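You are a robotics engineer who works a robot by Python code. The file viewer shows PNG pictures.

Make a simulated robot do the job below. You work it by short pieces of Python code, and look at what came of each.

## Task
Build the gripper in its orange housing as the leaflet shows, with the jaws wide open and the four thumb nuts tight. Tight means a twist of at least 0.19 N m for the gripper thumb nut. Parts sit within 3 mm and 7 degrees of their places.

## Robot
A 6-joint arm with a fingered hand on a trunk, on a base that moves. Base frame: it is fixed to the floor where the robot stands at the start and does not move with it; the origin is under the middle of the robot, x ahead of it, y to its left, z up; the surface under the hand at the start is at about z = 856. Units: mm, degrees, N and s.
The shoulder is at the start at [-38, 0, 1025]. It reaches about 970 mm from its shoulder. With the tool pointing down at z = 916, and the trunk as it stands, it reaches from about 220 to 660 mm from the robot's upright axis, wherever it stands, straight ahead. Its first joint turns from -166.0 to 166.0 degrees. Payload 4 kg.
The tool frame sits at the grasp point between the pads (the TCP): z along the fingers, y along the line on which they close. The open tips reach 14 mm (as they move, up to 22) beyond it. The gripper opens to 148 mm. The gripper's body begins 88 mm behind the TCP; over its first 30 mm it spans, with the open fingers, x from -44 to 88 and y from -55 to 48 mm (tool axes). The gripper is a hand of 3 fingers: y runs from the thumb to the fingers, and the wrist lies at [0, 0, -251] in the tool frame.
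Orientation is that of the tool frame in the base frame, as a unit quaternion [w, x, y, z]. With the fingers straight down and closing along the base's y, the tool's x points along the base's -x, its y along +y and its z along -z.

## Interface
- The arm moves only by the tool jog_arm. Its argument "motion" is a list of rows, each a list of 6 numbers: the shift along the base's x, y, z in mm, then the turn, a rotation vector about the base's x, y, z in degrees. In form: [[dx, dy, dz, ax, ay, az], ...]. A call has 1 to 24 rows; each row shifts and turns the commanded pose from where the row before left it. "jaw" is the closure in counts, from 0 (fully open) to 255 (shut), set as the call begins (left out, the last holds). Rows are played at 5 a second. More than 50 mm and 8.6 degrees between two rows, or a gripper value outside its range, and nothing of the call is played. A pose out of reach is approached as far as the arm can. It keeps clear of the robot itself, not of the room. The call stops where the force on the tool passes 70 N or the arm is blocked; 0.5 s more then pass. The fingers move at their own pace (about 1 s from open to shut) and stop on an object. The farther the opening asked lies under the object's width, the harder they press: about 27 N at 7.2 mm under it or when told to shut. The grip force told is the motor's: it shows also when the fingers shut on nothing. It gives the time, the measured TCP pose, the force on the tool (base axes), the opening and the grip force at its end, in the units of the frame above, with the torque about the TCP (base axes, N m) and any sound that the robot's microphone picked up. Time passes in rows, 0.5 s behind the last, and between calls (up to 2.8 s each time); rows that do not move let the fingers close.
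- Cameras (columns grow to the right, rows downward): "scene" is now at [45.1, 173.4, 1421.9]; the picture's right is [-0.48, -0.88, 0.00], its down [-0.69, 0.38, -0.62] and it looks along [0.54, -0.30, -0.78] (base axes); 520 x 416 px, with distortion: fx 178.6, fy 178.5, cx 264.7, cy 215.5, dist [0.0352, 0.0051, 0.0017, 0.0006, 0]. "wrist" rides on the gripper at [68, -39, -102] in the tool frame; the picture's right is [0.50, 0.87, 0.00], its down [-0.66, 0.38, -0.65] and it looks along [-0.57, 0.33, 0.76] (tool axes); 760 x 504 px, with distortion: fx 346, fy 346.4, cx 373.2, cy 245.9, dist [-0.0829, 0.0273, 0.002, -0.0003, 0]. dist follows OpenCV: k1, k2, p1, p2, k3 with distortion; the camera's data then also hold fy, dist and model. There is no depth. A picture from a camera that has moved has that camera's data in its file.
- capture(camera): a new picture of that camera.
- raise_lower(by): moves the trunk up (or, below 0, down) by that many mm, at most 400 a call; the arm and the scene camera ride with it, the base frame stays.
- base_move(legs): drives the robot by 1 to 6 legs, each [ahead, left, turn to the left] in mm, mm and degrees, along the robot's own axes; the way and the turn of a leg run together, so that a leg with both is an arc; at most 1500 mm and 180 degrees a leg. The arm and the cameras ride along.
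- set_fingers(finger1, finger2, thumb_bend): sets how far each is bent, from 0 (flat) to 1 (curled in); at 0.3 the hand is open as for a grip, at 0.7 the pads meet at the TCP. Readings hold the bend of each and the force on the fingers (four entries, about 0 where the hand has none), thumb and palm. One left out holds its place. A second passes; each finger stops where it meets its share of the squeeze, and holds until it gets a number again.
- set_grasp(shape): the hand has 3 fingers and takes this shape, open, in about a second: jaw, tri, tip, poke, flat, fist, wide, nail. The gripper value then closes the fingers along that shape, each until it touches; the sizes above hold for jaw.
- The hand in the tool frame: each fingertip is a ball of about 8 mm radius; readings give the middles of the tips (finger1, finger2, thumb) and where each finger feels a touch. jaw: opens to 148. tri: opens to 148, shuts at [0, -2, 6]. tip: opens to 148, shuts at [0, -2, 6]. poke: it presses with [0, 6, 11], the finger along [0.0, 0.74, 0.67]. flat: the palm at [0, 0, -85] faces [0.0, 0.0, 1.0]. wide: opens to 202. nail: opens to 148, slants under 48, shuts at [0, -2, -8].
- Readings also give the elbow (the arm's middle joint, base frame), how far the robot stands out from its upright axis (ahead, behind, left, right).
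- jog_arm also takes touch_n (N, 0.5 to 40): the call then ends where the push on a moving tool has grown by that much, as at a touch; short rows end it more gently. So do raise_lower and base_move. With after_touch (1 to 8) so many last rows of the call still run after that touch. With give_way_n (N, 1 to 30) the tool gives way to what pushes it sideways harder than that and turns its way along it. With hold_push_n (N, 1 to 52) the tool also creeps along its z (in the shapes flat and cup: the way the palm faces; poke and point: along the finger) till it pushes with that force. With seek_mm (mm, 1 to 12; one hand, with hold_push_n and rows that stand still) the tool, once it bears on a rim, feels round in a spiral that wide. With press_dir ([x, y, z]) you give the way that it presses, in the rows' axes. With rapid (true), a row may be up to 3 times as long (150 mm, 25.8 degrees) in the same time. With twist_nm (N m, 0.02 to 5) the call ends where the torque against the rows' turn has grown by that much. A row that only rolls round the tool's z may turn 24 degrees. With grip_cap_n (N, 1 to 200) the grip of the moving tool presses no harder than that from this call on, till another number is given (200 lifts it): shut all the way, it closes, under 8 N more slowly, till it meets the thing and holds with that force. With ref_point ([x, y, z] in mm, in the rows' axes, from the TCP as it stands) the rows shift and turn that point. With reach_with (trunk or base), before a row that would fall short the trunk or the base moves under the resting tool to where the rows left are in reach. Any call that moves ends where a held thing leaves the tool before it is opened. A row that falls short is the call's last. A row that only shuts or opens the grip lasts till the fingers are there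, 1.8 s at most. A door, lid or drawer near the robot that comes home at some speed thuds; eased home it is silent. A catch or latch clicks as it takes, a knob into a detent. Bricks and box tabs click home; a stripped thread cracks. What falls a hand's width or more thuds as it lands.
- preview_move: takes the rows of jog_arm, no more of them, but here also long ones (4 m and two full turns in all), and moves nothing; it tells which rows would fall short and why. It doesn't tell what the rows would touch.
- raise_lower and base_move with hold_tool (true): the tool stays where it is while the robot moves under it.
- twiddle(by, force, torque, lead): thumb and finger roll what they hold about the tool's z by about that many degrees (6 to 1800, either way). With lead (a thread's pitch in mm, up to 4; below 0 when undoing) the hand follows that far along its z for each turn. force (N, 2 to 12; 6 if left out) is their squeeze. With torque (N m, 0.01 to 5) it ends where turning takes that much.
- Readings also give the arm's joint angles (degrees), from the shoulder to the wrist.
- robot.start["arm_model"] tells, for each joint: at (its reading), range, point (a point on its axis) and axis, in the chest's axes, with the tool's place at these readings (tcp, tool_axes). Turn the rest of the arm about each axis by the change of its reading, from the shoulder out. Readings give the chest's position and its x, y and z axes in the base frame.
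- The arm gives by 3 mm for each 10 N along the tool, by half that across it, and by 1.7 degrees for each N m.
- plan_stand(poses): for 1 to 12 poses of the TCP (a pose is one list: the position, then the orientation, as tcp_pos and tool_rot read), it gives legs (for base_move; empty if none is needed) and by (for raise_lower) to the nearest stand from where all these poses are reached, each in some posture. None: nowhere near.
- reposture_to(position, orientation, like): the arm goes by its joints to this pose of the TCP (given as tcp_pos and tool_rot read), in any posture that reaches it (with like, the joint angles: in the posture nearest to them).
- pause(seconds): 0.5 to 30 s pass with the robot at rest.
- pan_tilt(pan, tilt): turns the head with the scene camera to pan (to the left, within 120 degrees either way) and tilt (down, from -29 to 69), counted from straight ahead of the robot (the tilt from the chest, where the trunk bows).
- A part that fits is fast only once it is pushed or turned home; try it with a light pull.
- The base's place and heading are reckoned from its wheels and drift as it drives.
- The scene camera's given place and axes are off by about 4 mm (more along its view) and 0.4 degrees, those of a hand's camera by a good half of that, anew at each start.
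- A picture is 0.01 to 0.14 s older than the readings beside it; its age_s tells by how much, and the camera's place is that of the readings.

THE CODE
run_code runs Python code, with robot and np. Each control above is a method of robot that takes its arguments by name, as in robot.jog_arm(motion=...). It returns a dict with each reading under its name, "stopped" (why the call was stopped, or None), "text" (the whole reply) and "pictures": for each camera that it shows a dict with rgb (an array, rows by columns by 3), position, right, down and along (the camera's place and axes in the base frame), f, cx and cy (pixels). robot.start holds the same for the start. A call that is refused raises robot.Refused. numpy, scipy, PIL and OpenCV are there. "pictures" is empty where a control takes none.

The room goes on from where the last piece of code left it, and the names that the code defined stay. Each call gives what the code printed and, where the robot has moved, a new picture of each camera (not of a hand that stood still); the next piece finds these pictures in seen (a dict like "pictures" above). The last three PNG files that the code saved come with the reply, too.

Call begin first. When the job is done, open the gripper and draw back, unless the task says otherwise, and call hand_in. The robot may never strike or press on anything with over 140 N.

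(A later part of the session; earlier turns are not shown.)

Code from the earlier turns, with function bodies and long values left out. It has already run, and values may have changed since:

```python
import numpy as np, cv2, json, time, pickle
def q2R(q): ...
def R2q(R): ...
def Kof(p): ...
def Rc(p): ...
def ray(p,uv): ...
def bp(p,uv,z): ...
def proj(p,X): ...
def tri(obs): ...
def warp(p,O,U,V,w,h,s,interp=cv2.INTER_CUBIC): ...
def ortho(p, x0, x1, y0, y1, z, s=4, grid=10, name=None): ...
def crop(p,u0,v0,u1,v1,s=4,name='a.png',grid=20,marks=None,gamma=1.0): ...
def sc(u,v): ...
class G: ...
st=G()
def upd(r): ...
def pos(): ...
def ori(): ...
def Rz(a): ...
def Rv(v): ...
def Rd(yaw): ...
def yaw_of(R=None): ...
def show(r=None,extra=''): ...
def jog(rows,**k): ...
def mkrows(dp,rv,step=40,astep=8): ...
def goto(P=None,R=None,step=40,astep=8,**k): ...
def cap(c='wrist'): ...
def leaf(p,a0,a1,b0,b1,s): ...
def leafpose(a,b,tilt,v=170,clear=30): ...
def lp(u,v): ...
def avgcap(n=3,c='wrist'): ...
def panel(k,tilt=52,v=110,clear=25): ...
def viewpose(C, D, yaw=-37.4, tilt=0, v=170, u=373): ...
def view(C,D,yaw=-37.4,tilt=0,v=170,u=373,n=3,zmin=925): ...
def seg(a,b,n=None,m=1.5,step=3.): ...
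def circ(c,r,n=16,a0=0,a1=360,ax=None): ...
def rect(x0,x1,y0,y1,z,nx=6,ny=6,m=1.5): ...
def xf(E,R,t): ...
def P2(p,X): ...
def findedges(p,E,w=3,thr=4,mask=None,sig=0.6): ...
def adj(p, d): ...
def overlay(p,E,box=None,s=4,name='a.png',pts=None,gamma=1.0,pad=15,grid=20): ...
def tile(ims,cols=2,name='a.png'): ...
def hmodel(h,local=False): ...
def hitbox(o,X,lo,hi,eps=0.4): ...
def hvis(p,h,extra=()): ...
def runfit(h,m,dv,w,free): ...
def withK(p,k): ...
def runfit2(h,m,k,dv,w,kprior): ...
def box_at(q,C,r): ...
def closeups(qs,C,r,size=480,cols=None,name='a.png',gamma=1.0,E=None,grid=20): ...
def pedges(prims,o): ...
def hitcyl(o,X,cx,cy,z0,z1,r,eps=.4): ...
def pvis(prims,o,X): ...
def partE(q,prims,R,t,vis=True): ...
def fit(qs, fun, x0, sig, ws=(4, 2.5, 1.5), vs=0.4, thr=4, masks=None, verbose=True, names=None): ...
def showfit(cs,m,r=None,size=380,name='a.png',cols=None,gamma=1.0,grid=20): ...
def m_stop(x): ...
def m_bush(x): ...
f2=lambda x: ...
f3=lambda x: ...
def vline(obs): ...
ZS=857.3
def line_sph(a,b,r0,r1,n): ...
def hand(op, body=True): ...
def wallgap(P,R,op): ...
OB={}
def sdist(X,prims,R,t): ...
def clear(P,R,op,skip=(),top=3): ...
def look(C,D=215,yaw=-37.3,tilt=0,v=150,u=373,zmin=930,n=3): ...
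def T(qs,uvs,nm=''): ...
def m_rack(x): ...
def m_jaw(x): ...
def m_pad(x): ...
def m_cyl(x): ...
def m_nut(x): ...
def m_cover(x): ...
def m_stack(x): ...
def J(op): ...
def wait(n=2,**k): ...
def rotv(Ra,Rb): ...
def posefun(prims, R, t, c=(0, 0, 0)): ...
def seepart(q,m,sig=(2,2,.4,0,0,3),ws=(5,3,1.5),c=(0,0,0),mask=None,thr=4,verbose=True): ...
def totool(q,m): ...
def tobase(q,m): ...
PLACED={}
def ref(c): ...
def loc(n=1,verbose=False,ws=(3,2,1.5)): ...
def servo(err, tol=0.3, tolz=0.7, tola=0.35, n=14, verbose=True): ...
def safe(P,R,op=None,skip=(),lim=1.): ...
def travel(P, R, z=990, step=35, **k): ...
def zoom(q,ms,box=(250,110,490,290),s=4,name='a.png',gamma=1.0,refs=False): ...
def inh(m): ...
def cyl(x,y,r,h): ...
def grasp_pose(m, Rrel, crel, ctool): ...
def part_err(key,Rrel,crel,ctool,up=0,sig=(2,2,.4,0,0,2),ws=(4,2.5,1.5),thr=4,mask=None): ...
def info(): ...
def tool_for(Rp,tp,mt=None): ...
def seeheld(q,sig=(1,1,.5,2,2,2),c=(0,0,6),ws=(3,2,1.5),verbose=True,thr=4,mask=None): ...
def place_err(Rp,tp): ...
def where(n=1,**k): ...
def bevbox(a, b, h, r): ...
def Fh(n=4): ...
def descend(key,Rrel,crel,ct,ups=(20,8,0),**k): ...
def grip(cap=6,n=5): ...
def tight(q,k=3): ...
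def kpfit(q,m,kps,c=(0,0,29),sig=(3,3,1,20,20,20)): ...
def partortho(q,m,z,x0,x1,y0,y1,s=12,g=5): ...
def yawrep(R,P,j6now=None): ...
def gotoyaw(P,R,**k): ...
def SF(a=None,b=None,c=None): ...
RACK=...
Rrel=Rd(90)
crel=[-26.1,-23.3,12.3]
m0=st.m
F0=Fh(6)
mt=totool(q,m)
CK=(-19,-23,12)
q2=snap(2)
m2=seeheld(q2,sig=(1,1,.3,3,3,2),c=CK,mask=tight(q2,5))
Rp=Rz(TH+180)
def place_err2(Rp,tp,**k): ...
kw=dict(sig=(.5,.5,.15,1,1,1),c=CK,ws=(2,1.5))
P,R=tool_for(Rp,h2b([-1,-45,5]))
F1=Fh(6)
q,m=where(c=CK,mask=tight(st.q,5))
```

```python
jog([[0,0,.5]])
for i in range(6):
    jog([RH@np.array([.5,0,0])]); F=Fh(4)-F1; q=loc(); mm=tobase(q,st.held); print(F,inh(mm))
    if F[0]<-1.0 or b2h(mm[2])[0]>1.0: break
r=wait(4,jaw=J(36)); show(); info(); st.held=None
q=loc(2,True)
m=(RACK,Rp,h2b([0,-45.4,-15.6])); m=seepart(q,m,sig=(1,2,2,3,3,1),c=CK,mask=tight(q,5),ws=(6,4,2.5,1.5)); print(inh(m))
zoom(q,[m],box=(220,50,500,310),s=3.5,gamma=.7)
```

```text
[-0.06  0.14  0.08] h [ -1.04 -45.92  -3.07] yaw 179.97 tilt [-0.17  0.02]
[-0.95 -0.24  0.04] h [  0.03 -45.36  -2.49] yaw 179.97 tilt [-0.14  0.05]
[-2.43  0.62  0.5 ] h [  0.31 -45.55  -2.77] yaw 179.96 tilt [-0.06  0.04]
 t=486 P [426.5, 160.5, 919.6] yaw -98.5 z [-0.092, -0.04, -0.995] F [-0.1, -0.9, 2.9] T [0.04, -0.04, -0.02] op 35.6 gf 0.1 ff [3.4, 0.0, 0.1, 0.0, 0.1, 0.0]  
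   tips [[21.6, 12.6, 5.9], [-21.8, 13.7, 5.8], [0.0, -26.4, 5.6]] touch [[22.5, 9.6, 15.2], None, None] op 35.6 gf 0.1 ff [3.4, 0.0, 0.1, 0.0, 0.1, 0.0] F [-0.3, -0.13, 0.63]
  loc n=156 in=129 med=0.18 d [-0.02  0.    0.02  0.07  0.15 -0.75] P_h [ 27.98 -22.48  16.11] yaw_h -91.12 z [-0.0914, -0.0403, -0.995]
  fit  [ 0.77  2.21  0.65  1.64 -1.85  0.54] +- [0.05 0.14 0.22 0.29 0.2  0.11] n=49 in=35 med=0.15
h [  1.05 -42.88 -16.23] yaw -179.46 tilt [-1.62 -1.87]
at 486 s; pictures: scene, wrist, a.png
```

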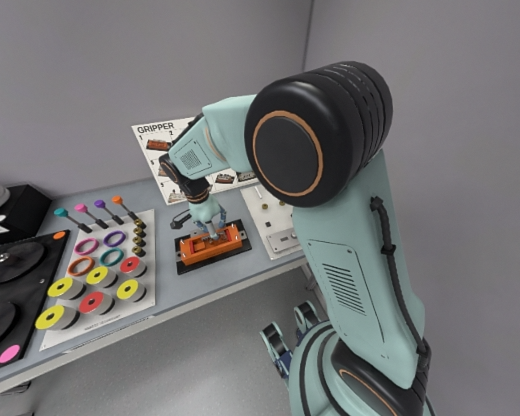

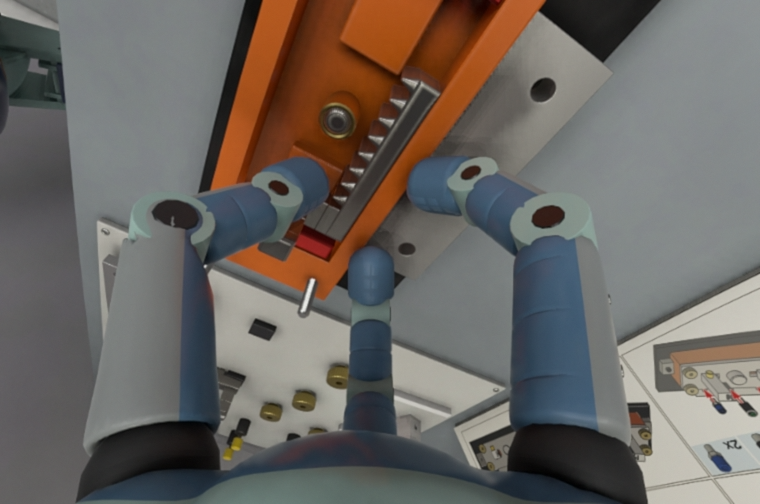

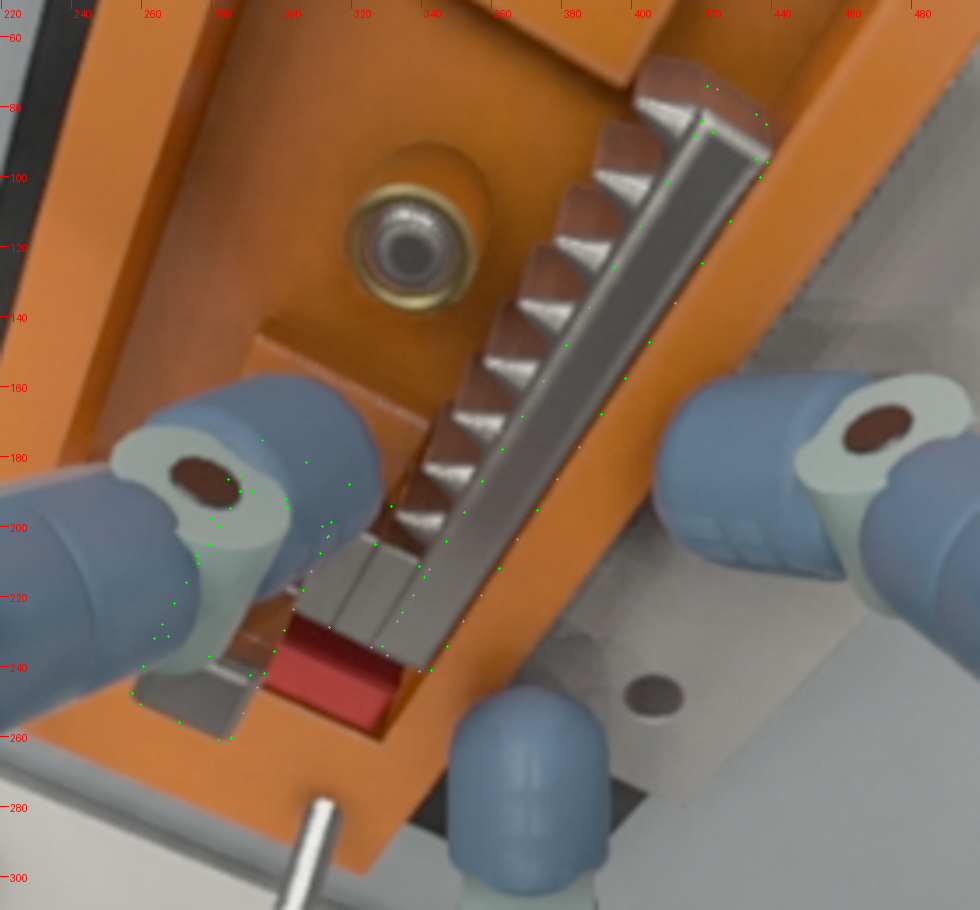

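```python
jog([[0,0,1.5]]); F0=Fh(6); print(F0)
mr=(RACK,Rp,h2b([0,-43.2,-15.6]))
def seerack(mr,q=None):
    q=q or loc(); st.q=q; return seepart(q,mr,sig=(.5,2,.1,0,0,.7),c=CK,mask=tight(q,5),ws=(4,2.5,1.5),verbose=False)
for i in range(14):
    mr=seerack(mr); F=Fh(3)-F0; print(b2h(st.q['P']),inh(mr),F,st.r['finger forces'][4])
    if F[1]>1.2 or b2h(mr[2])[1]<-47.2: break
    jog([RH@np.array([0,-1.2,0])])
zoom(st.q,[mr],box=(220,50,500,310),s=3.5,gamma=.7)
```

```text
[ 0.16 -0.27  1.  ]
[ 28.48 -21.4   16.09] h [ -0.28 -42.33 -15.6 ] yaw 179.81 tilt [0. 0.] [ 0.58  0.27 -0.98] 0.1
[ 28.05 -23.25  15.97] h [ -0.26 -42.6  -15.55] yaw 179.86 tilt [0. 0.] [ 0.98  0.73 -0.64] 0.0
[ 28.29 -24.04  15.84] h [ -0.19 -42.47 -15.51] yaw 179.93 tilt [0. 0.] [ 1.52  1.07 -0.97] 0.1
[ 27.61 -25.76  16.62] h [ -0.22 -42.59 -15.49] yaw 179.91 tilt [0. 0.] [-0.31  0.34 -0.72] 0.0
[ 27.44 -26.78  16.84] h [ -0.19 -42.42 -15.45] yaw 179.92 tilt [0. 0.] [ 0.05  0.2  -1.2 ] 0.0
[ 28.04 -28.24  16.82] h [ -0.24 -42.45 -15.42] yaw 179.89 tilt [0. 0.] [ 0.08  0.09 -0.83] 0.0
[ 27.64 -28.92  16.86] h [ -0.34 -42.62 -15.4 ] yaw -179.96 tilt [0. 0.] [-0.15  0.39 -1.05] 0.4
[ 27.31 -29.83  16.88] h [ -0.55 -43.48 -15.36] yaw 179.98 tilt [0. 0.] [-0.37  0.67 -0.49] 0.3
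[ 26.62 -31.37  16.72] h [  0.04 -45.04 -15.34] yaw -179.51 tilt [0. 0.] [0.03 0.91 0.88] 0.4
[ 27.17 -32.71  16.61] h [  0.11 -46.36 -15.32] yaw -178.92 tilt [0. 0.] [ 0.01  0.75 -0.81] 0.4
[ 26.79 -33.58  16.73] h [  0.   -47.11 -15.31] yaw -178.59 tilt [0. 0.] [ 0.03  0.9  -1.14] 0.6
[ 26.46 -34.35  16.76] h [ -0.15 -47.76 -15.3 ] yaw -178.76 tilt [0. 0.] [-0.15  0.94 -0.81] 0.4
at 502 s; pictures: scene, wrist, a.png
```

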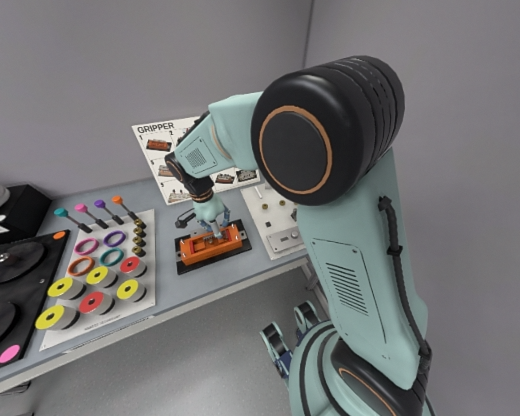

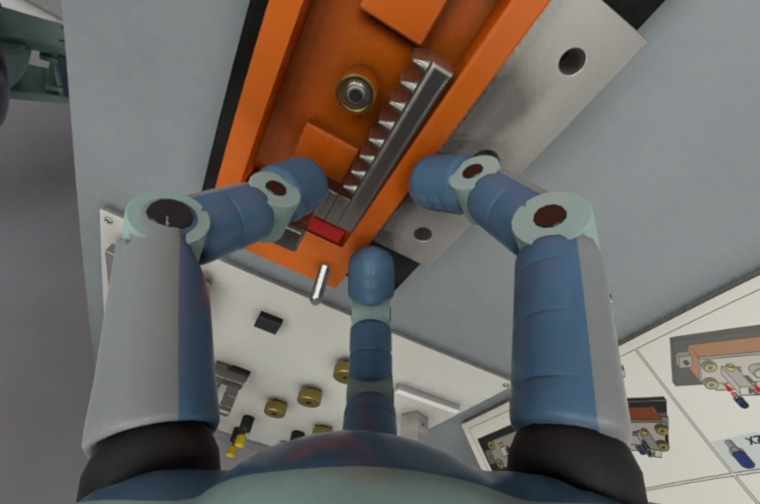

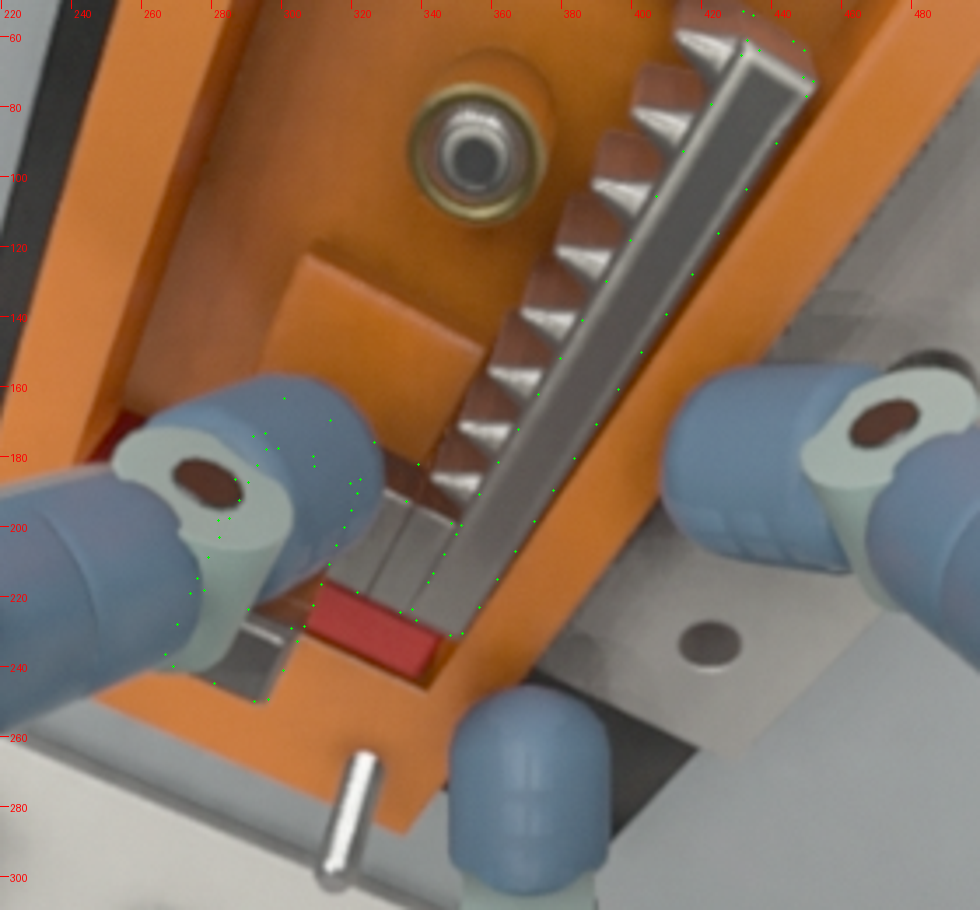

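```python
for i in range(3):
    jog([RH@np.array([0,-.8,0])]); mr=seerack(mr); F=Fh(3)-F0; print(b2h(st.q['P']),inh(mr),F,st.r['finger forces'][4])
    if st.r['finger forces'][4]>1.2: break
jog([RH@np.array([0,2,0])]*3); jog([[0,0,8]]*6); wait(3,jaw=J(90))
P,R=viewpose(h2b([0,-20,0]),175,-97,-8,150); goto(P,R); wait(1); q=loc(2,True); mr=seerack(mr,q); print(inh(mr))
tile([partortho(q,(None,RH,OH),-1,-32,32,-72,40,s=10)],1)
```

```text
[ 26.99 -35.08  16.43] h [  0.1  -48.15 -15.33] yaw -178.49 tilt [0. 0.] [-0.59  2.19  0.59] 1.4
  loc n=212 in=192 med=0.14 d [ 0.03 -0.    0.05  0.09  1.14  1.03] P_h [  8.55 -31.87  54.95] yaw_h -89.44 z [-0.0528, 0.1319, -0.9899]
h [  0.11 -47.94 -15.38] yaw -178.37 tilt [0. 0.]
at 508 s; pictures: scene, wrist, a.png
```

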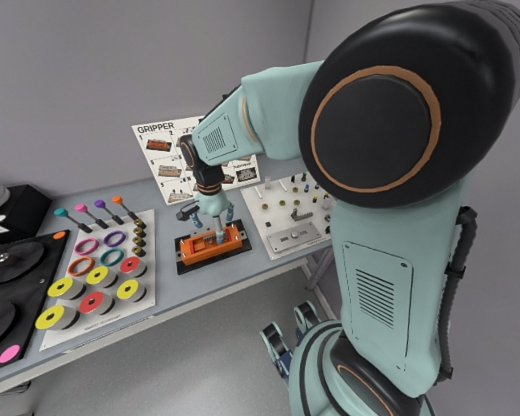

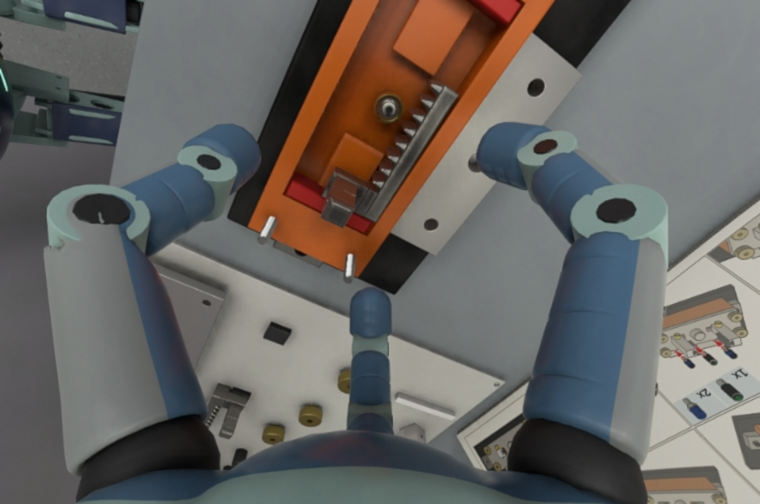

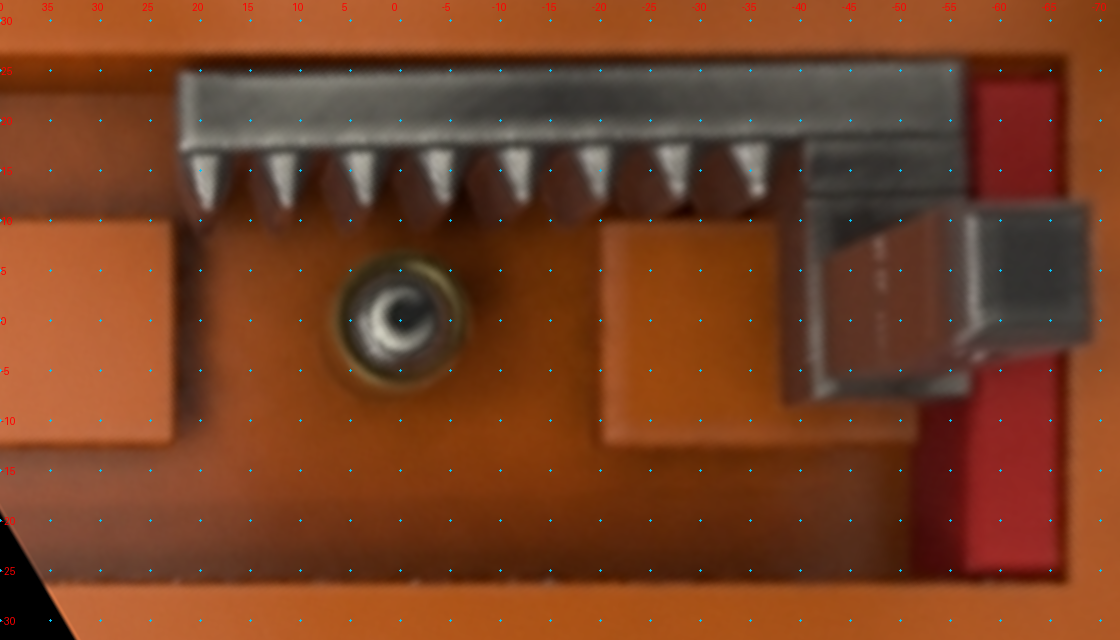

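```python
PLACED['rackR']=mr; OB['rackR']=mr
goto(pos()+[0,0,40]); SF(.69,.69,.57); wait(1,grip_cap_n=8)
Rrel=Rd(90); crel=[-26.1,-23.3,12.3]
P,R=grasp_pose(OB['rack2'],Rrel,crel,[0,-6.0,6]); travel(P+[0,0,55],R,z=985); show(); info(); print(st.r['joint angles'])
q=snap(2); m=seepart(q,OB['rack2'],sig=(2,2,.3,0,0,2)); print(inh(m)); OB['rack2']=(m[0],m[1],np.r_[m[2][:2],ZS])
zoom(q,[m],box=(240,30,500,270),s=3,gamma=.7)
```

```text
t=518 P [341.4, -160.8, 931.9] yaw 83.1 z [0.001, 0.001, -1.0] F [0.4, 0.9, -0.7] T [0.0, 0.01, -0.02] op 25.2 gf 0.0 ff [0.0, 0.1, 0.1, 0.0, 0.0, 0.1]  
   tips [[9.1, 5.6, 6.3], [-9.0, 5.4, 6.1], [0.5, -34.2, 7.0]] touch None op 25.2 gf 0.0 ff [0.0, 0.1, 0.1, 0.0, 0.0, 0.1] F [0.66, 0.1, 0.59]
[25.3, 4.1, 0.0, 117.0, 6.3, 49.3, 158.0]
  fit  [ 0.39  1.35 -0.14  0.    0.   -0.92] +- [0.09 0.13 0.25 0.   0.   0.11] n=59 in=25 med=0.55
h [  20.05 -326.83  -45.21] yaw -0.79 tilt [0. 0.]
at 518 s; pictures: scene, wrist, a.png
```

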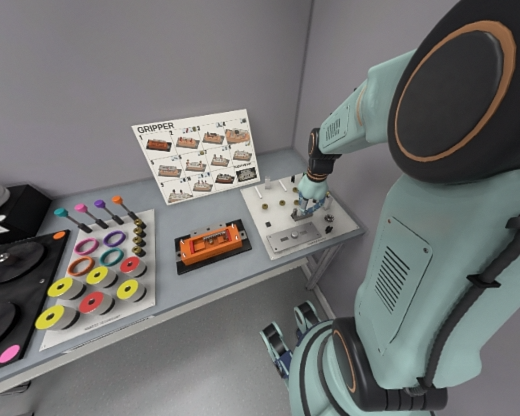

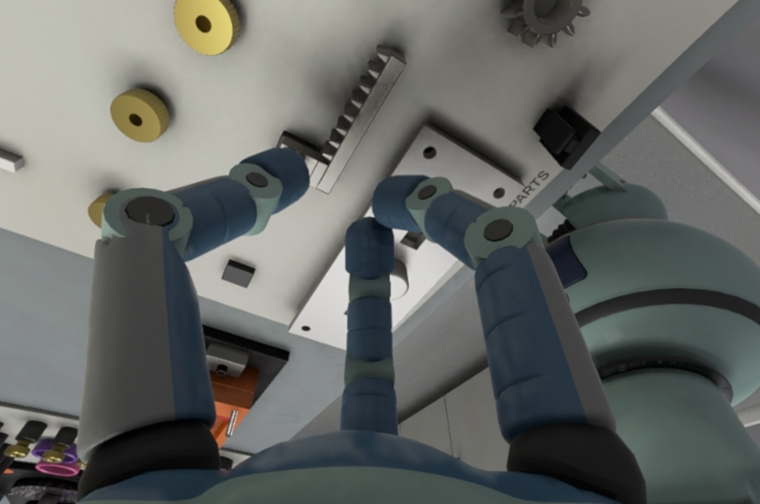

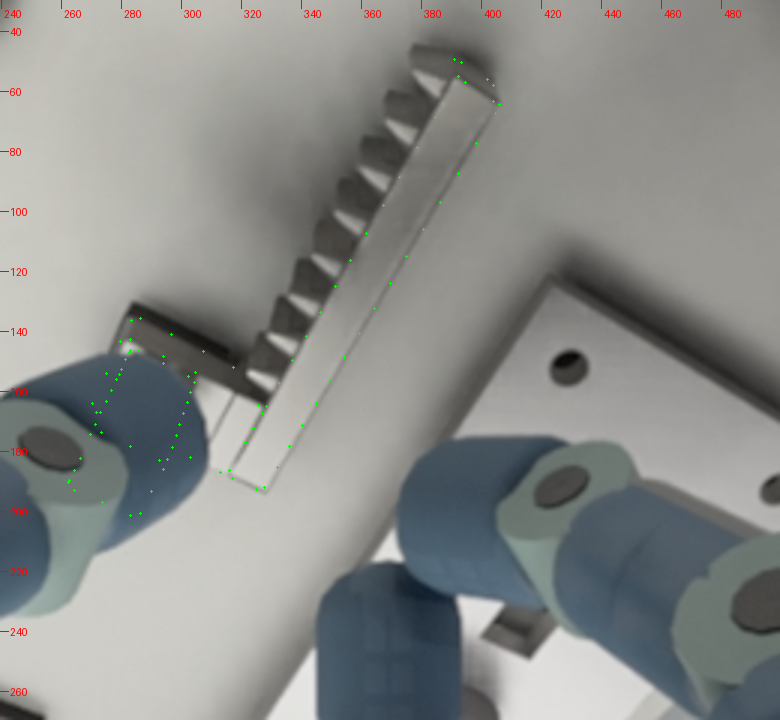

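```python
descend('rack2',Rrel,crel,[0,-6.0,6],ups=(25,10,0)); OB['rack2']=(RACK,st.m[1],np.r_[st.m[2][:2],ZS])
servo(part_err('rack2',Rrel,crel,[0,-3.0,6]),tol=.4,tolz=.5,tola=.5); m0=st.m; F0=Fh(6); print(totool(st.q,m0)[2])
SF(c=.63); info(); SF(.8,.8,.8); wait(2); info(); wait(1,grip_cap_n=14); SF(.9,.9,.9); wait(2); info()
q=snap(2); m=seepart(q,m0,sig=(2,2,.3,1,1,4),c=CK,mask=tight(q,5),ws=(6,4,2.5,1.5)); mt=totool(q,m); print(mt[2],inh(m))
st.held=mt; RK=OB.pop('rack2')
jog([[0,0,1.5]]*4+[[0,0,5]]*3); show(); info(); print('weight',Fh(6)-F0)
q2=snap(2); m2=seeheld(q2,sig=(1,1,.4,6,6,3),c=CK,mask=tight(q2,5),ws=(6,4,2.5,1.5)); print(st.held[2],inh(m2))
tile([zoom(qq,[mm],box=(240,70,450,300),s=3,name=None,gamma=.7) for qq,mm in ((q,m),(q2,m2))],2)
```

```text
servo [0.48] left [-0.42  0.24 -0.27  0.24 -0.3  -0.24]
  servo [2.6, 0.41, 0.37, 0.51, 0.49, 0.75, 0.81, 0.94, 0.22, 0.33] left [ 0.12 -0.31 -0.08  0.04  0.1  -0.22]
[-22.9  -29.32  18.42]
   tips [[9.1, 5.6, 6.3], [-9.0, 5.4, 6.1], [-0.2, -22.2, 6.0]] touch [[9.0, -2.6, 6.4], [-7.4, -2.2, 6.0], [-1.9, -15.5, 5.8]] op 13.2 gf 1.1 ff [0.4, 0.5, 0.1, 0.0, 1.3, 0.0] F [0.04, -0.26, 0.01]
   tips [[7.6, 6.0, 6.2], [-7.0, 6.1, 5.9], [0.3, -19.0, 7.1]] touch [[6.0, 0.6, 4.9], [-4.9, 1.3, 6.5], [-1.1, -13.8, 6.3]] op 11.0 gf 6.9 ff [3.2, 3.7, 0.1, 0.1, 6.2, 0.0] F [0.43, -0.11, 0.06]
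   tips [[7.6, 6.0, 6.2], [-6.5, 6.1, 4.9], [-0.3, -18.9, 7.5]] touch [[5.2, 1.9, 5.4], [-4.9, 2.9, 4.2], [-0.9, -12.8, 7.0]] op 10.0 gf 11.5 ff [6.1, 6.5, 0.0, 0.1, 10.1, 0.1] F [0.87, -0.2, 0.19]
  fit  [-1.19  0.5   0.17 -0.38 -1.28 -1.07] +- [0.08 0.15 0.18 0.35 0.4  0.19] n=27 in=16 med=0.40
[-22.85 -28.64  17.86] h [  19.97 -327.53  -44.88] yaw -1.04 tilt [-1.32  0.23]
 t=534 P [349.3, -162.3, 895.7] yaw 82.9 z [0.001, 0.001, -1.0] F [-0.6, -0.3, -1.5] T [-0.05, 0.0, -0.03] op 9.9 gf 11.3 ff [6.2, 6.6, 0.0, 0.0, 9.4, 0.1]  
   tips [[6.5, 6.1, 4.5], [-6.5, 6.1, 4.9], [-0.3, -18.9, 7.5]] touch [[3.9, 1.4, 4.3], [-4.0, 2.2, 5.3], [-0.7, -14.0, 7.6]] op 9.9 gf 11.3 ff [6.2, 6.6, 0.0, 0.0, 9.4, 0.1] F [-0.6, -0.3, -1.5]
weight [-0.08  0.04 -1.56]
  fit  [-1.09  0.07  0.19 -2.94  6.    3.01] +- [0.07 0.11 0.19 0.41 0.2  0.14] n=49 in=33 med=0.30
[-22.9  -25.07  20.92] h [  16.72 -328.76  -26.56] yaw 2.03 tilt [4.25 3.98]
at 535 s; pictures: scene, wrist, a.png
```

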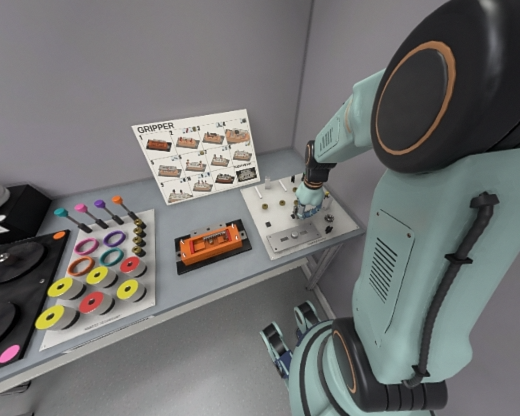

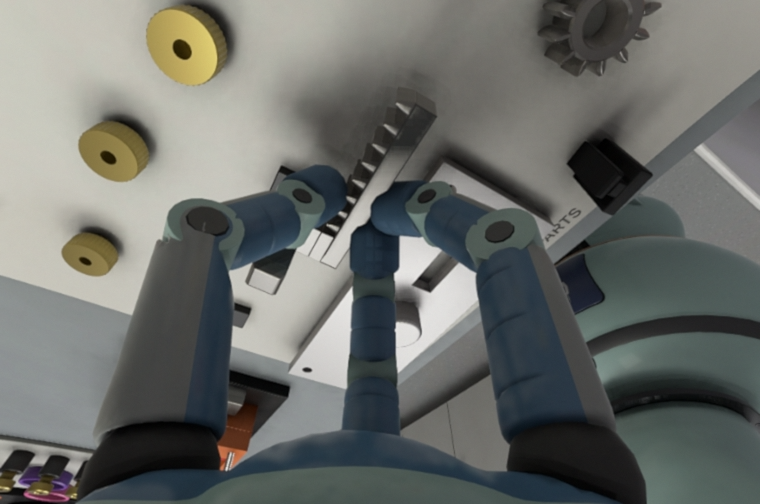

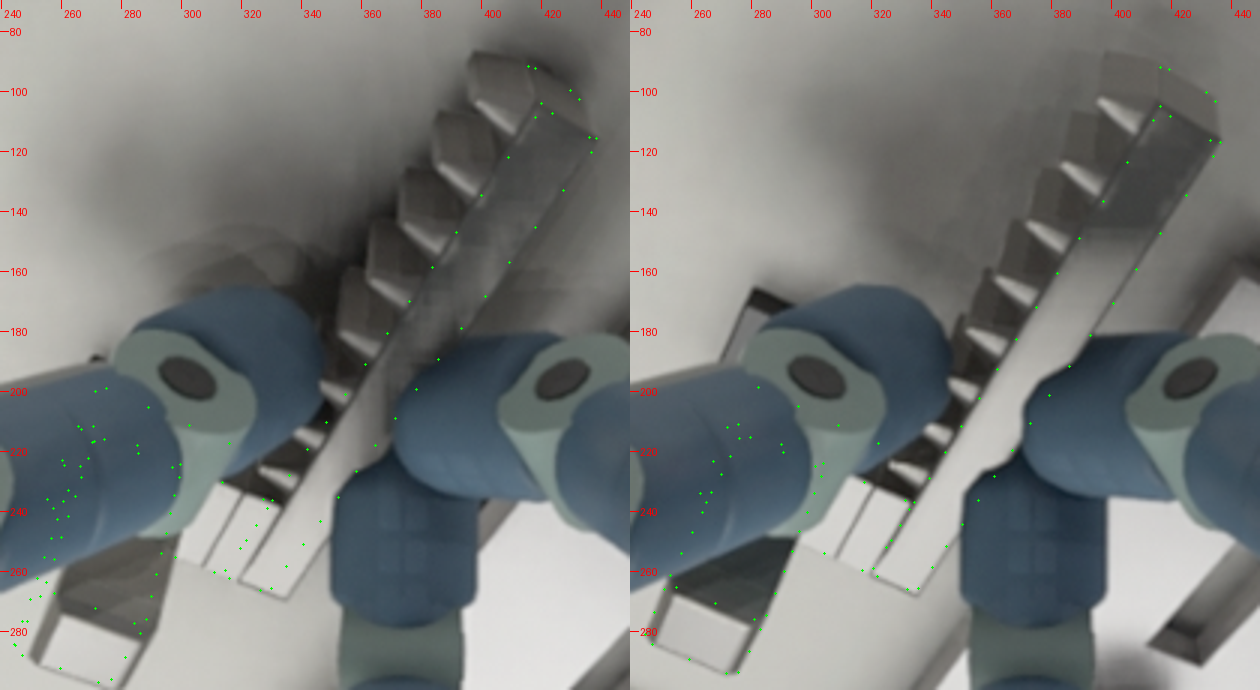

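```python
Rp=Rz(TH)
P,R=tool_for(Rp,h2b([1,45.7,32])); print(yawrep(R,P),clear(P-[0,0,35],R,(2,2,22)))
travel(P,R,z=990,step=20,astep=6); show(); info()
q=loc(2,True); m=seeheld(q,sig=(1,1,.3,3,3,2),c=CK,mask=tight(q,5),ws=(5,3,1.5)); print(inh(m),st.held[2])
P,R=tool_for(Rp,h2b([1,45.7,6])); goto(P,R,step=4,astep=1,touch_n=2.5); show()
e=servo(place_err2(Rp,h2b([1,45.7,3]),**kw),tol=.4,tolz=.8,tola=.6); print(inh(st.m))
zoom(st.q,[st.m],box=(220,50,500,310),s=3.5,gamma=.7)
```

```text
(80.85680382407871, np.float64(-144.0214808247248)) [('housing', -0.5), ('rackR', 14.1), ('studs', 27.7)]
 t=551 P [376.9, 209.2, 951.7] yaw 80.9 z [0.084, 0.058, -0.995] F [0.5, 1.0, -1.7] T [0.0, 0.03, 0.0] op 9.8 gf 12.2 ff [7.0, 7.3, 0.1, 0.0, 10.2, 0.0]  
   tips [[5.7, 5.6, 4.6], [-6.5, 6.1, 4.9], [-0.3, -18.9, 7.5]] touch [[3.3, 2.4, 5.8], [-4.0, 2.2, 6.1], [-0.1, -14.0, 7.1]] op 9.8 gf 12.2 ff [7.0, 7.3, 0.1, 0.0, 10.2, 0.0] F [-0.02, 0.01, -1.5]
  loc n=133 in=109 med=0.09 d [-0.01  0.    0.01 -0.04  0.9   0.51] P_h [-27.54  22.04  48.86] yaw_h 88.30 z [0.0838, 0.0584, -0.9948]
  fit  [ 0.11 -0.19 -0.01 -1.36  1.16  0.31] +- [0.06 0.13 0.17 0.26 0.2  0.12] n=52 in=32 med=0.32
h [-0.56 45.11 30.58] yaw 0.42 tilt [1.04 1.49] [-22.43 -24.81  21.81]
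 t=553 P [378.1, 212.5, 924.9] yaw 80.5 z [0.104, 0.08, -0.991] F [1.1, -0.8, -1.7] T [-0.02, 0.02, -0.01] op 9.8 gf 12.5 ff [7.1, 7.1, 0.1, 0.0, 10.3, 0.1]  
  servo [1.72, 1.3, 0.24] left [ 0.23 -0.07 -0.14 -0.05  0.11  0.12]
h [ 0.84 45.7   3.21] yaw -0.12 tilt [-0.1  -0.06]
at 554 s; pictures: scene, wrist, a.png
```

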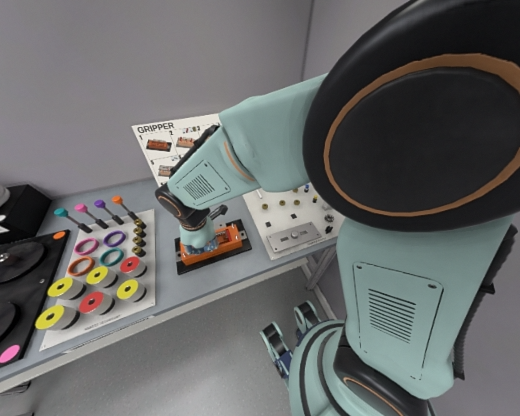

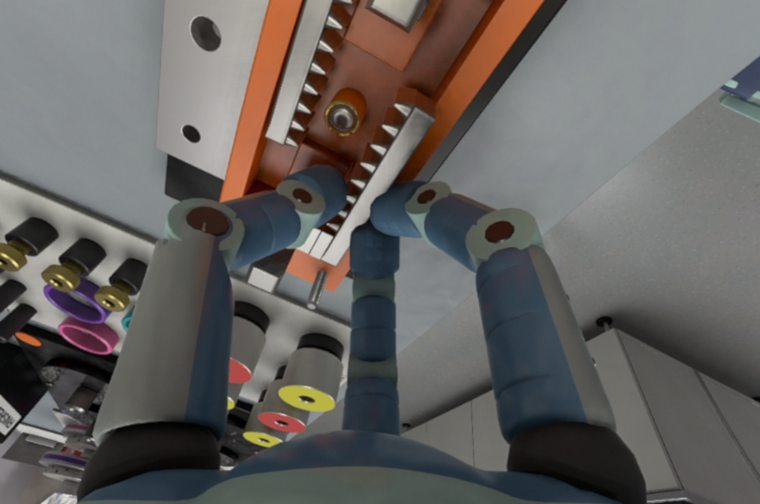

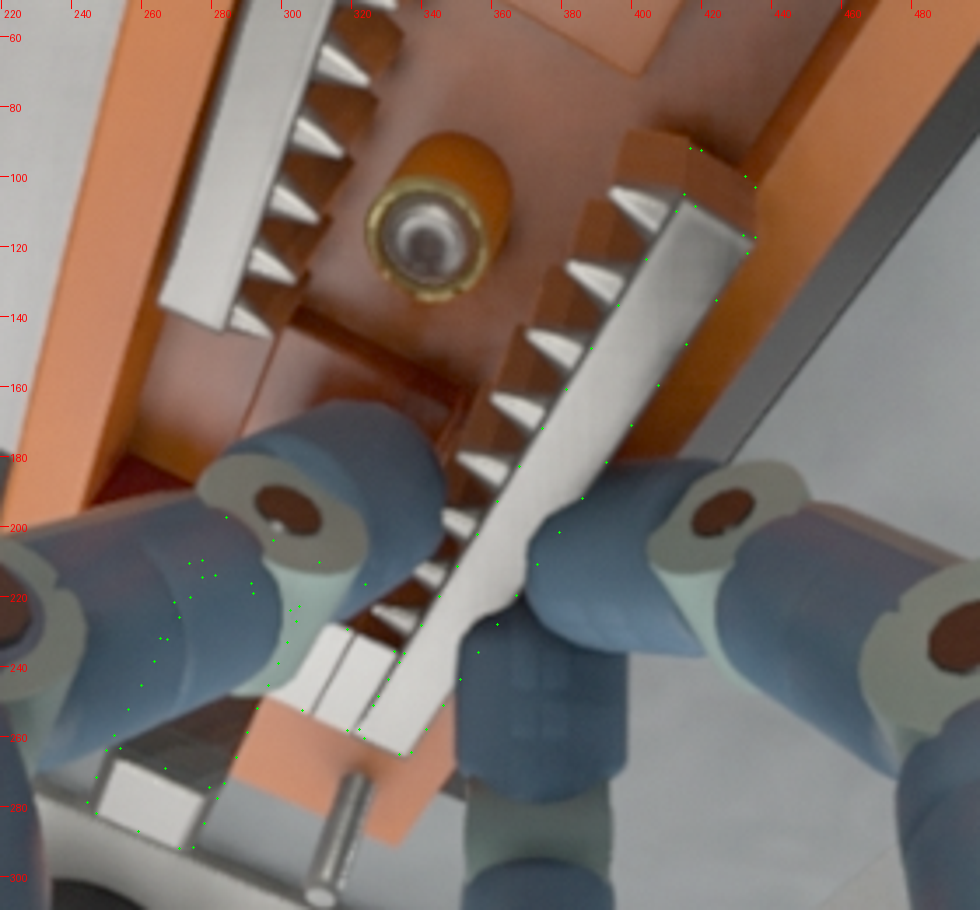

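```python
F1=Fh(6); r=jog([[0,0,-1]]*8,touch_n=1.5); show(); print(Fh(4)-F1); q,m=where(c=CK,mask=tight(st.q,5))
assert b2h(m[2])[2]<-1.8
jog([[0,0,.5]])
for i in range(6):
    jog([RH@np.array([-.5,0,0])]); F=Fh(4)-F1; q=loc(); mm=tobase(q,st.held); print(F,inh(mm))
    if F[0]>1.0 or b2h(mm[2])[0]<-1.0: break
r=wait(4,jaw=J(36)); show(); st.held=None
jog([[0,0,2]]); q=loc(2,True)
m=(RACK,Rp,h2b([0,43.5,-15.4])); m=seepart(q,m,sig=(1,2,2,2,2,1),c=CK,mask=tight(q,5),ws=(6,4,2.5,1.5)); print(inh(m))
zoom(q,[m],box=(220,50,500,310),s=3.5,gamma=.7)
```

```text
t=558 P [378.3, 210.9, 917.4] yaw 80.0 z [0.125, 0.081, -0.989] F [-0.1, -1.3, -1.0] T [0.02, 0.03, 0.02] op 9.8 gf 12.5 ff [7.3, 7.6, 0.0, 0.0, 10.3, 0.0] STOP:stopped in row 8: the force on the tool changed by as much as was asked; the commanded pose now lies on the row's line, as far along as the tool got 
[-0.51  0.02 -0.2 ]
   held by arm h [ 1.29 45.68 -2.6 ] yaw -0.13 tilt [-0.08 -0.06] (123, 96, 0.13744450687888202)
   held as seen h [ 1.36 45.66 -2.32] yaw -0.07 tilt [-0.12 -0.27]
[-0.03 -0.04 -0.05] h [ 1.28 45.68 -2.61] yaw -0.13 tilt [-0.08 -0.06]
[-0.17 -0.19  0.37] h [ 0.12 45.19 -2.97] yaw -0.12 tilt [-0.11 -0.06]
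[-0.11 -0.36 -0.23] h [ 0.2  45.2  -2.46] yaw -0.12 tilt [-0.12 -0.06]
[-0.1  -0.22 -0.39] h [ 0.2  45.2  -2.45] yaw -0.12 tilt [-0.12 -0.06]
[2.47 0.32 0.86] h [-0.36 45.38 -2.94] yaw -0.13 tilt [-0.19 -0.08]
 t=567 P [376.0, 210.2, 918.5] yaw 79.8 z [0.124, 0.078, -0.989] F [0.3, 3.0, 7.2] T [-0.14, 0.1, -0.01] op 36.2 gf 0.1 ff [7.8, 0.1, 0.1, 0.0, 0.0, 0.1]  
  loc n=149 in=124 med=0.16 d [-0.01 -0.02  0.03 -0.45  0.6   0.4 ] P_h [-28.55  23.02  17.95] yaw_h 87.32 z [0.1231, 0.0774, -0.9894]
  fit  [ 0.56  0.2   0.33 -0.61 -0.46 -0.1 ] +- [0.05 0.16 0.26 0.33 0.19 0.11] n=57 in=43 med=0.21
h [  0.68  43.62 -15.11] yaw -0.10 tilt [-0.54  0.55]
at 568 s; pictures: scene, wrist, a.png
```

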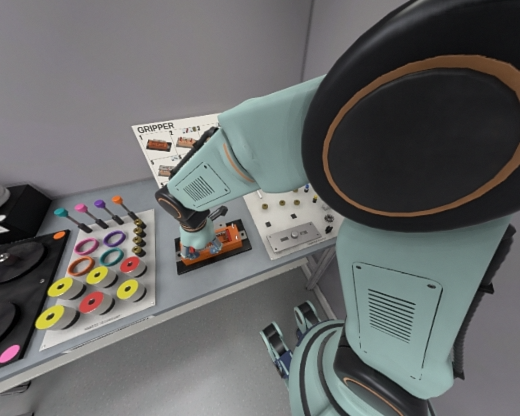

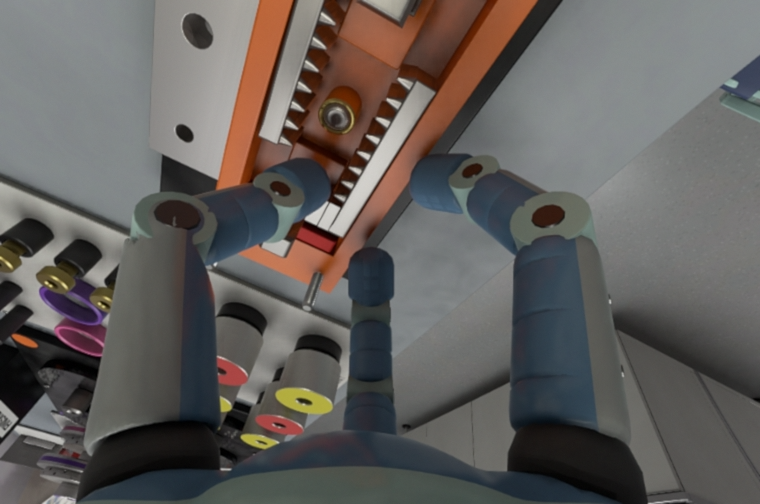

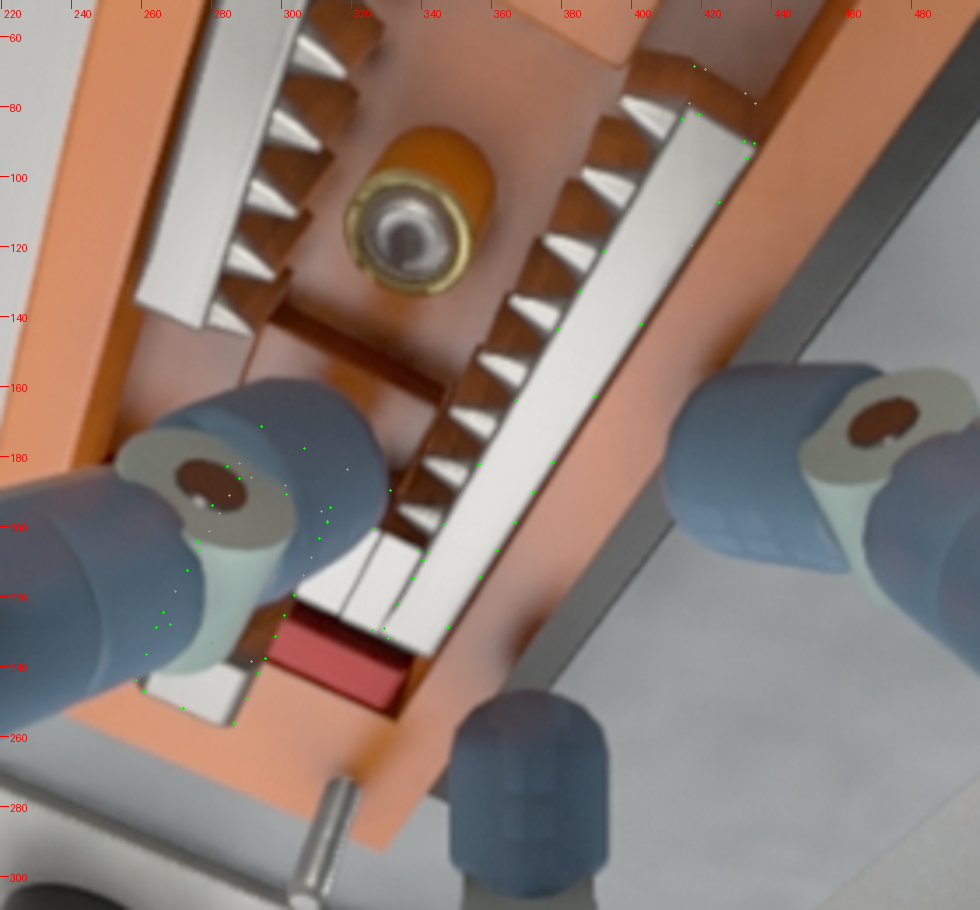

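```python
jog([[0,0,1.5]]); F0=Fh(6); print(F0)
ml=(RACK,Rp,h2b([0.3,43.6,-15.4]))
for i in range(18):
    ml=seerack(ml); F=Fh(2)-F0; print(b2h(st.q['P']),inh(ml),F,st.r['finger forces'][4])
    if st.r['finger forces'][4]>1.1 or b2h(ml[2])[1]>48.6: break
    jog([RH@np.array([0,1.3 if b2h(ml[2])[1]<46 else .7,0])])
jog([RH@np.array([0,-2,0])]*3); jog([[0,0,8]]*6); wait(3,jaw=J(90))
P,R=viewpose(h2b([0,0,0]),185,83,-15,150); goto(P,R); wait(1); PLACED['rackL']=ml; q=loc(2,True); ml=seerack(ml,q); mr=seerack(mr,q); print(inh(ml),inh(mr))
tile([partortho(q,(None,RH,OH),-1,-32,32,-72,72,s=10)],1)
```

```text
[-0.23 -0.03  0.21]
[-29.01  21.63  17.51] h [  0.34  43.95 -15.41] yaw 0.03 tilt [0. 0.] [ 0.37  0.21 -0.62] 0.1
[-29.15  24.38  17.45] h [  0.34  44.04 -15.44] yaw 0.06 tilt [0. 0.] [0.6  0.3  0.16] 0.0
[-28.46  25.85  17.52] h [  0.39  44.06 -15.47] yaw 0.00 tilt [0. 0.] [ 0.29  0.11 -0.29] 0.0
[-28.2   26.62  17.61] h [  0.41  43.93 -15.48] yaw -0.05 tilt [0. 0.] [ 0.54  0.16 -0.22] 0.0
[-28.71  28.08  17.59] h [  0.38  44.04 -15.51] yaw 0.01 tilt [0. 0.] [ 0.11  0.22 -0.19] 0.0
[-28.3   28.99  17.62] h [  0.39  43.99 -15.52] yaw -0.03 tilt [0. 0.] [ 0.25  0.23 -0.1 ] 0.0
[-28.93  30.35  17.6 ] h [  0.42  44.04 -15.55] yaw -0.04 tilt [0. 0.] [-0.07 -0.31  0.01] 0.1
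[-28.33  31.45  17.69] h [  0.62  44.58 -15.56] yaw -0.00 tilt [0. 0.] [ 0.16 -0.3  -0.33] 0.5
[-28.39  33.09  16.67] h [  0.33  46.27 -15.59] yaw 0.59 tilt [0. 0.] [ 0.12 -0.52 -0.02] 0.2
[-28.11  33.8   17.73] h [  0.14  46.99 -15.6 ] yaw 1.07 tilt [0. 0.] [ 0.26 -0.68 -0.14] 0.5
[-28.54  34.8   17.82] h [ -0.08  48.05 -15.61] yaw 1.52 tilt [0. 0.] [ 0.1 -0.9 -0.5] 0.6
[-28.39  35.49  16.91] h [  0.2   48.11 -15.61] yaw 1.22 tilt [0. 0.] [ 0.5  -1.38 -0.04] 1.5
  loc n=205 in=177 med=0.14 d [-0.03  0.06 -0.03 -0.38 -0.65  0.76] P_h [-7.12 14.66 63.01] yaw_h 90.10 z [0.0954, -0.2437, -0.9651]
h [ -0.04  48.09 -15.63] yaw 1.36 tilt [0. 0.] h [ -0.13 -47.82 -15.42] yaw -178.45 tilt [0. 0.]
at 586 s; pictures: scene, wrist, a.png
```

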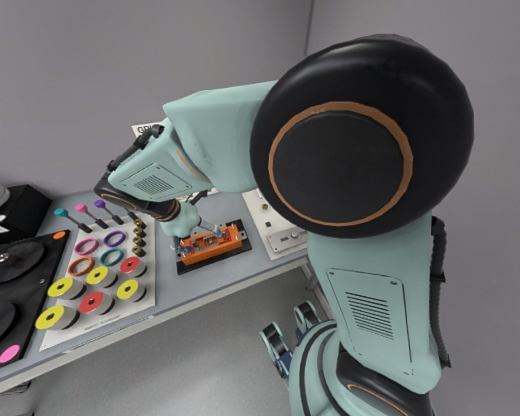

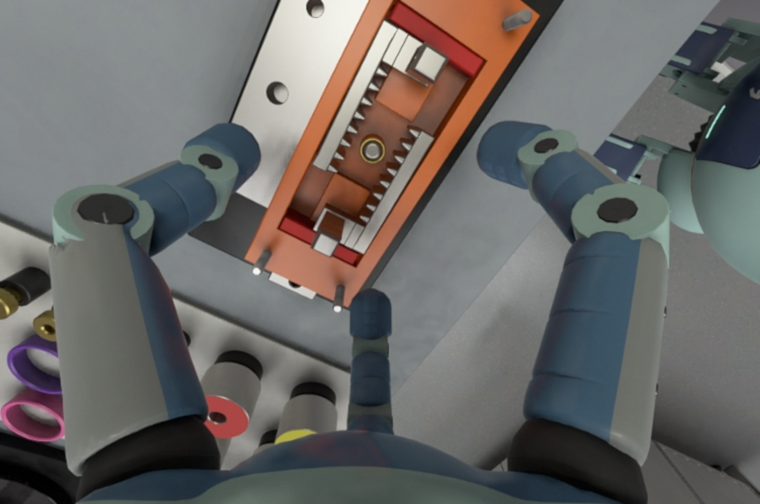

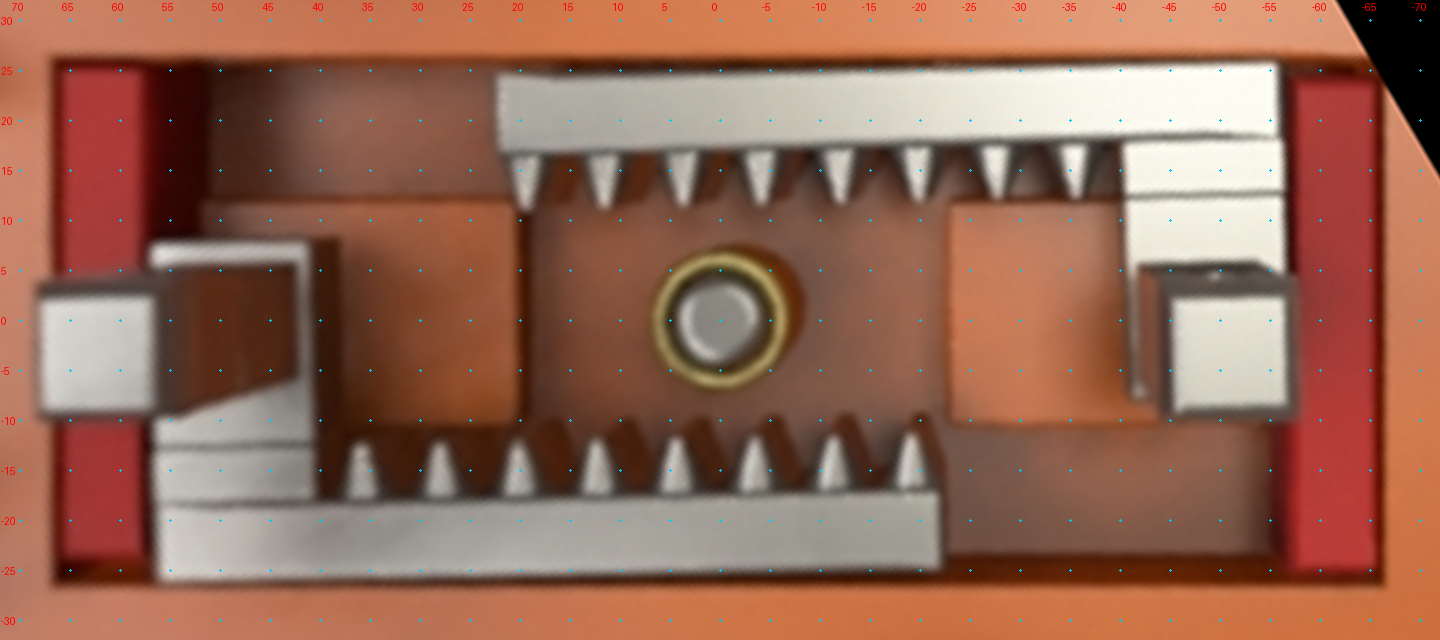

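```python
PLACED['rackL']=ml; PLACED['rackR']=mr; OB['rackL']=ml; OB['rackR']=mr; OB['bushH']=PLACED['bush']
goto(pos()+[0,0,30]); wait(4,jaw=0); tp=np.array([0,-81.3,6]); print(st.r['fingertips'])
R=Rd(TH-90); P=h2b([0,16,1])-R@tp; print(clear(P,R,147,top=6))
travel(P+[0,0,45],R,z=990); goto(P+[0,0,14],R,step=6,touch_n=2); q=loc(2,True); print(b2h(q['P']+q['R']@tp))
zoom(q,[ml,mr],box=(0,20,330,260),s=3.5,gamma=.7)
```

```text
[[71.0, 41.4, 5.5], [-71.4, 40.9, 6.0], [-0.7, -82.5, 7.0]]
[('bushH', 1.4), ('housing', 4.9), ('rackL', 5.0), ('rackR', 5.1), ('sheet', 38.4), ('studs', 56.8)]
  loc n=178 in=144 med=0.22 d [ 0.02  0.03  0.    0.27  0.36 -0.39] P_h [80.9  16.57 21.4 ] yaw_h -89.98 z [0.0006, -0.0033, -1.0]
[-0.39 16.52 15.32]
at 597 s; pictures: scene, wrist, a.png
```

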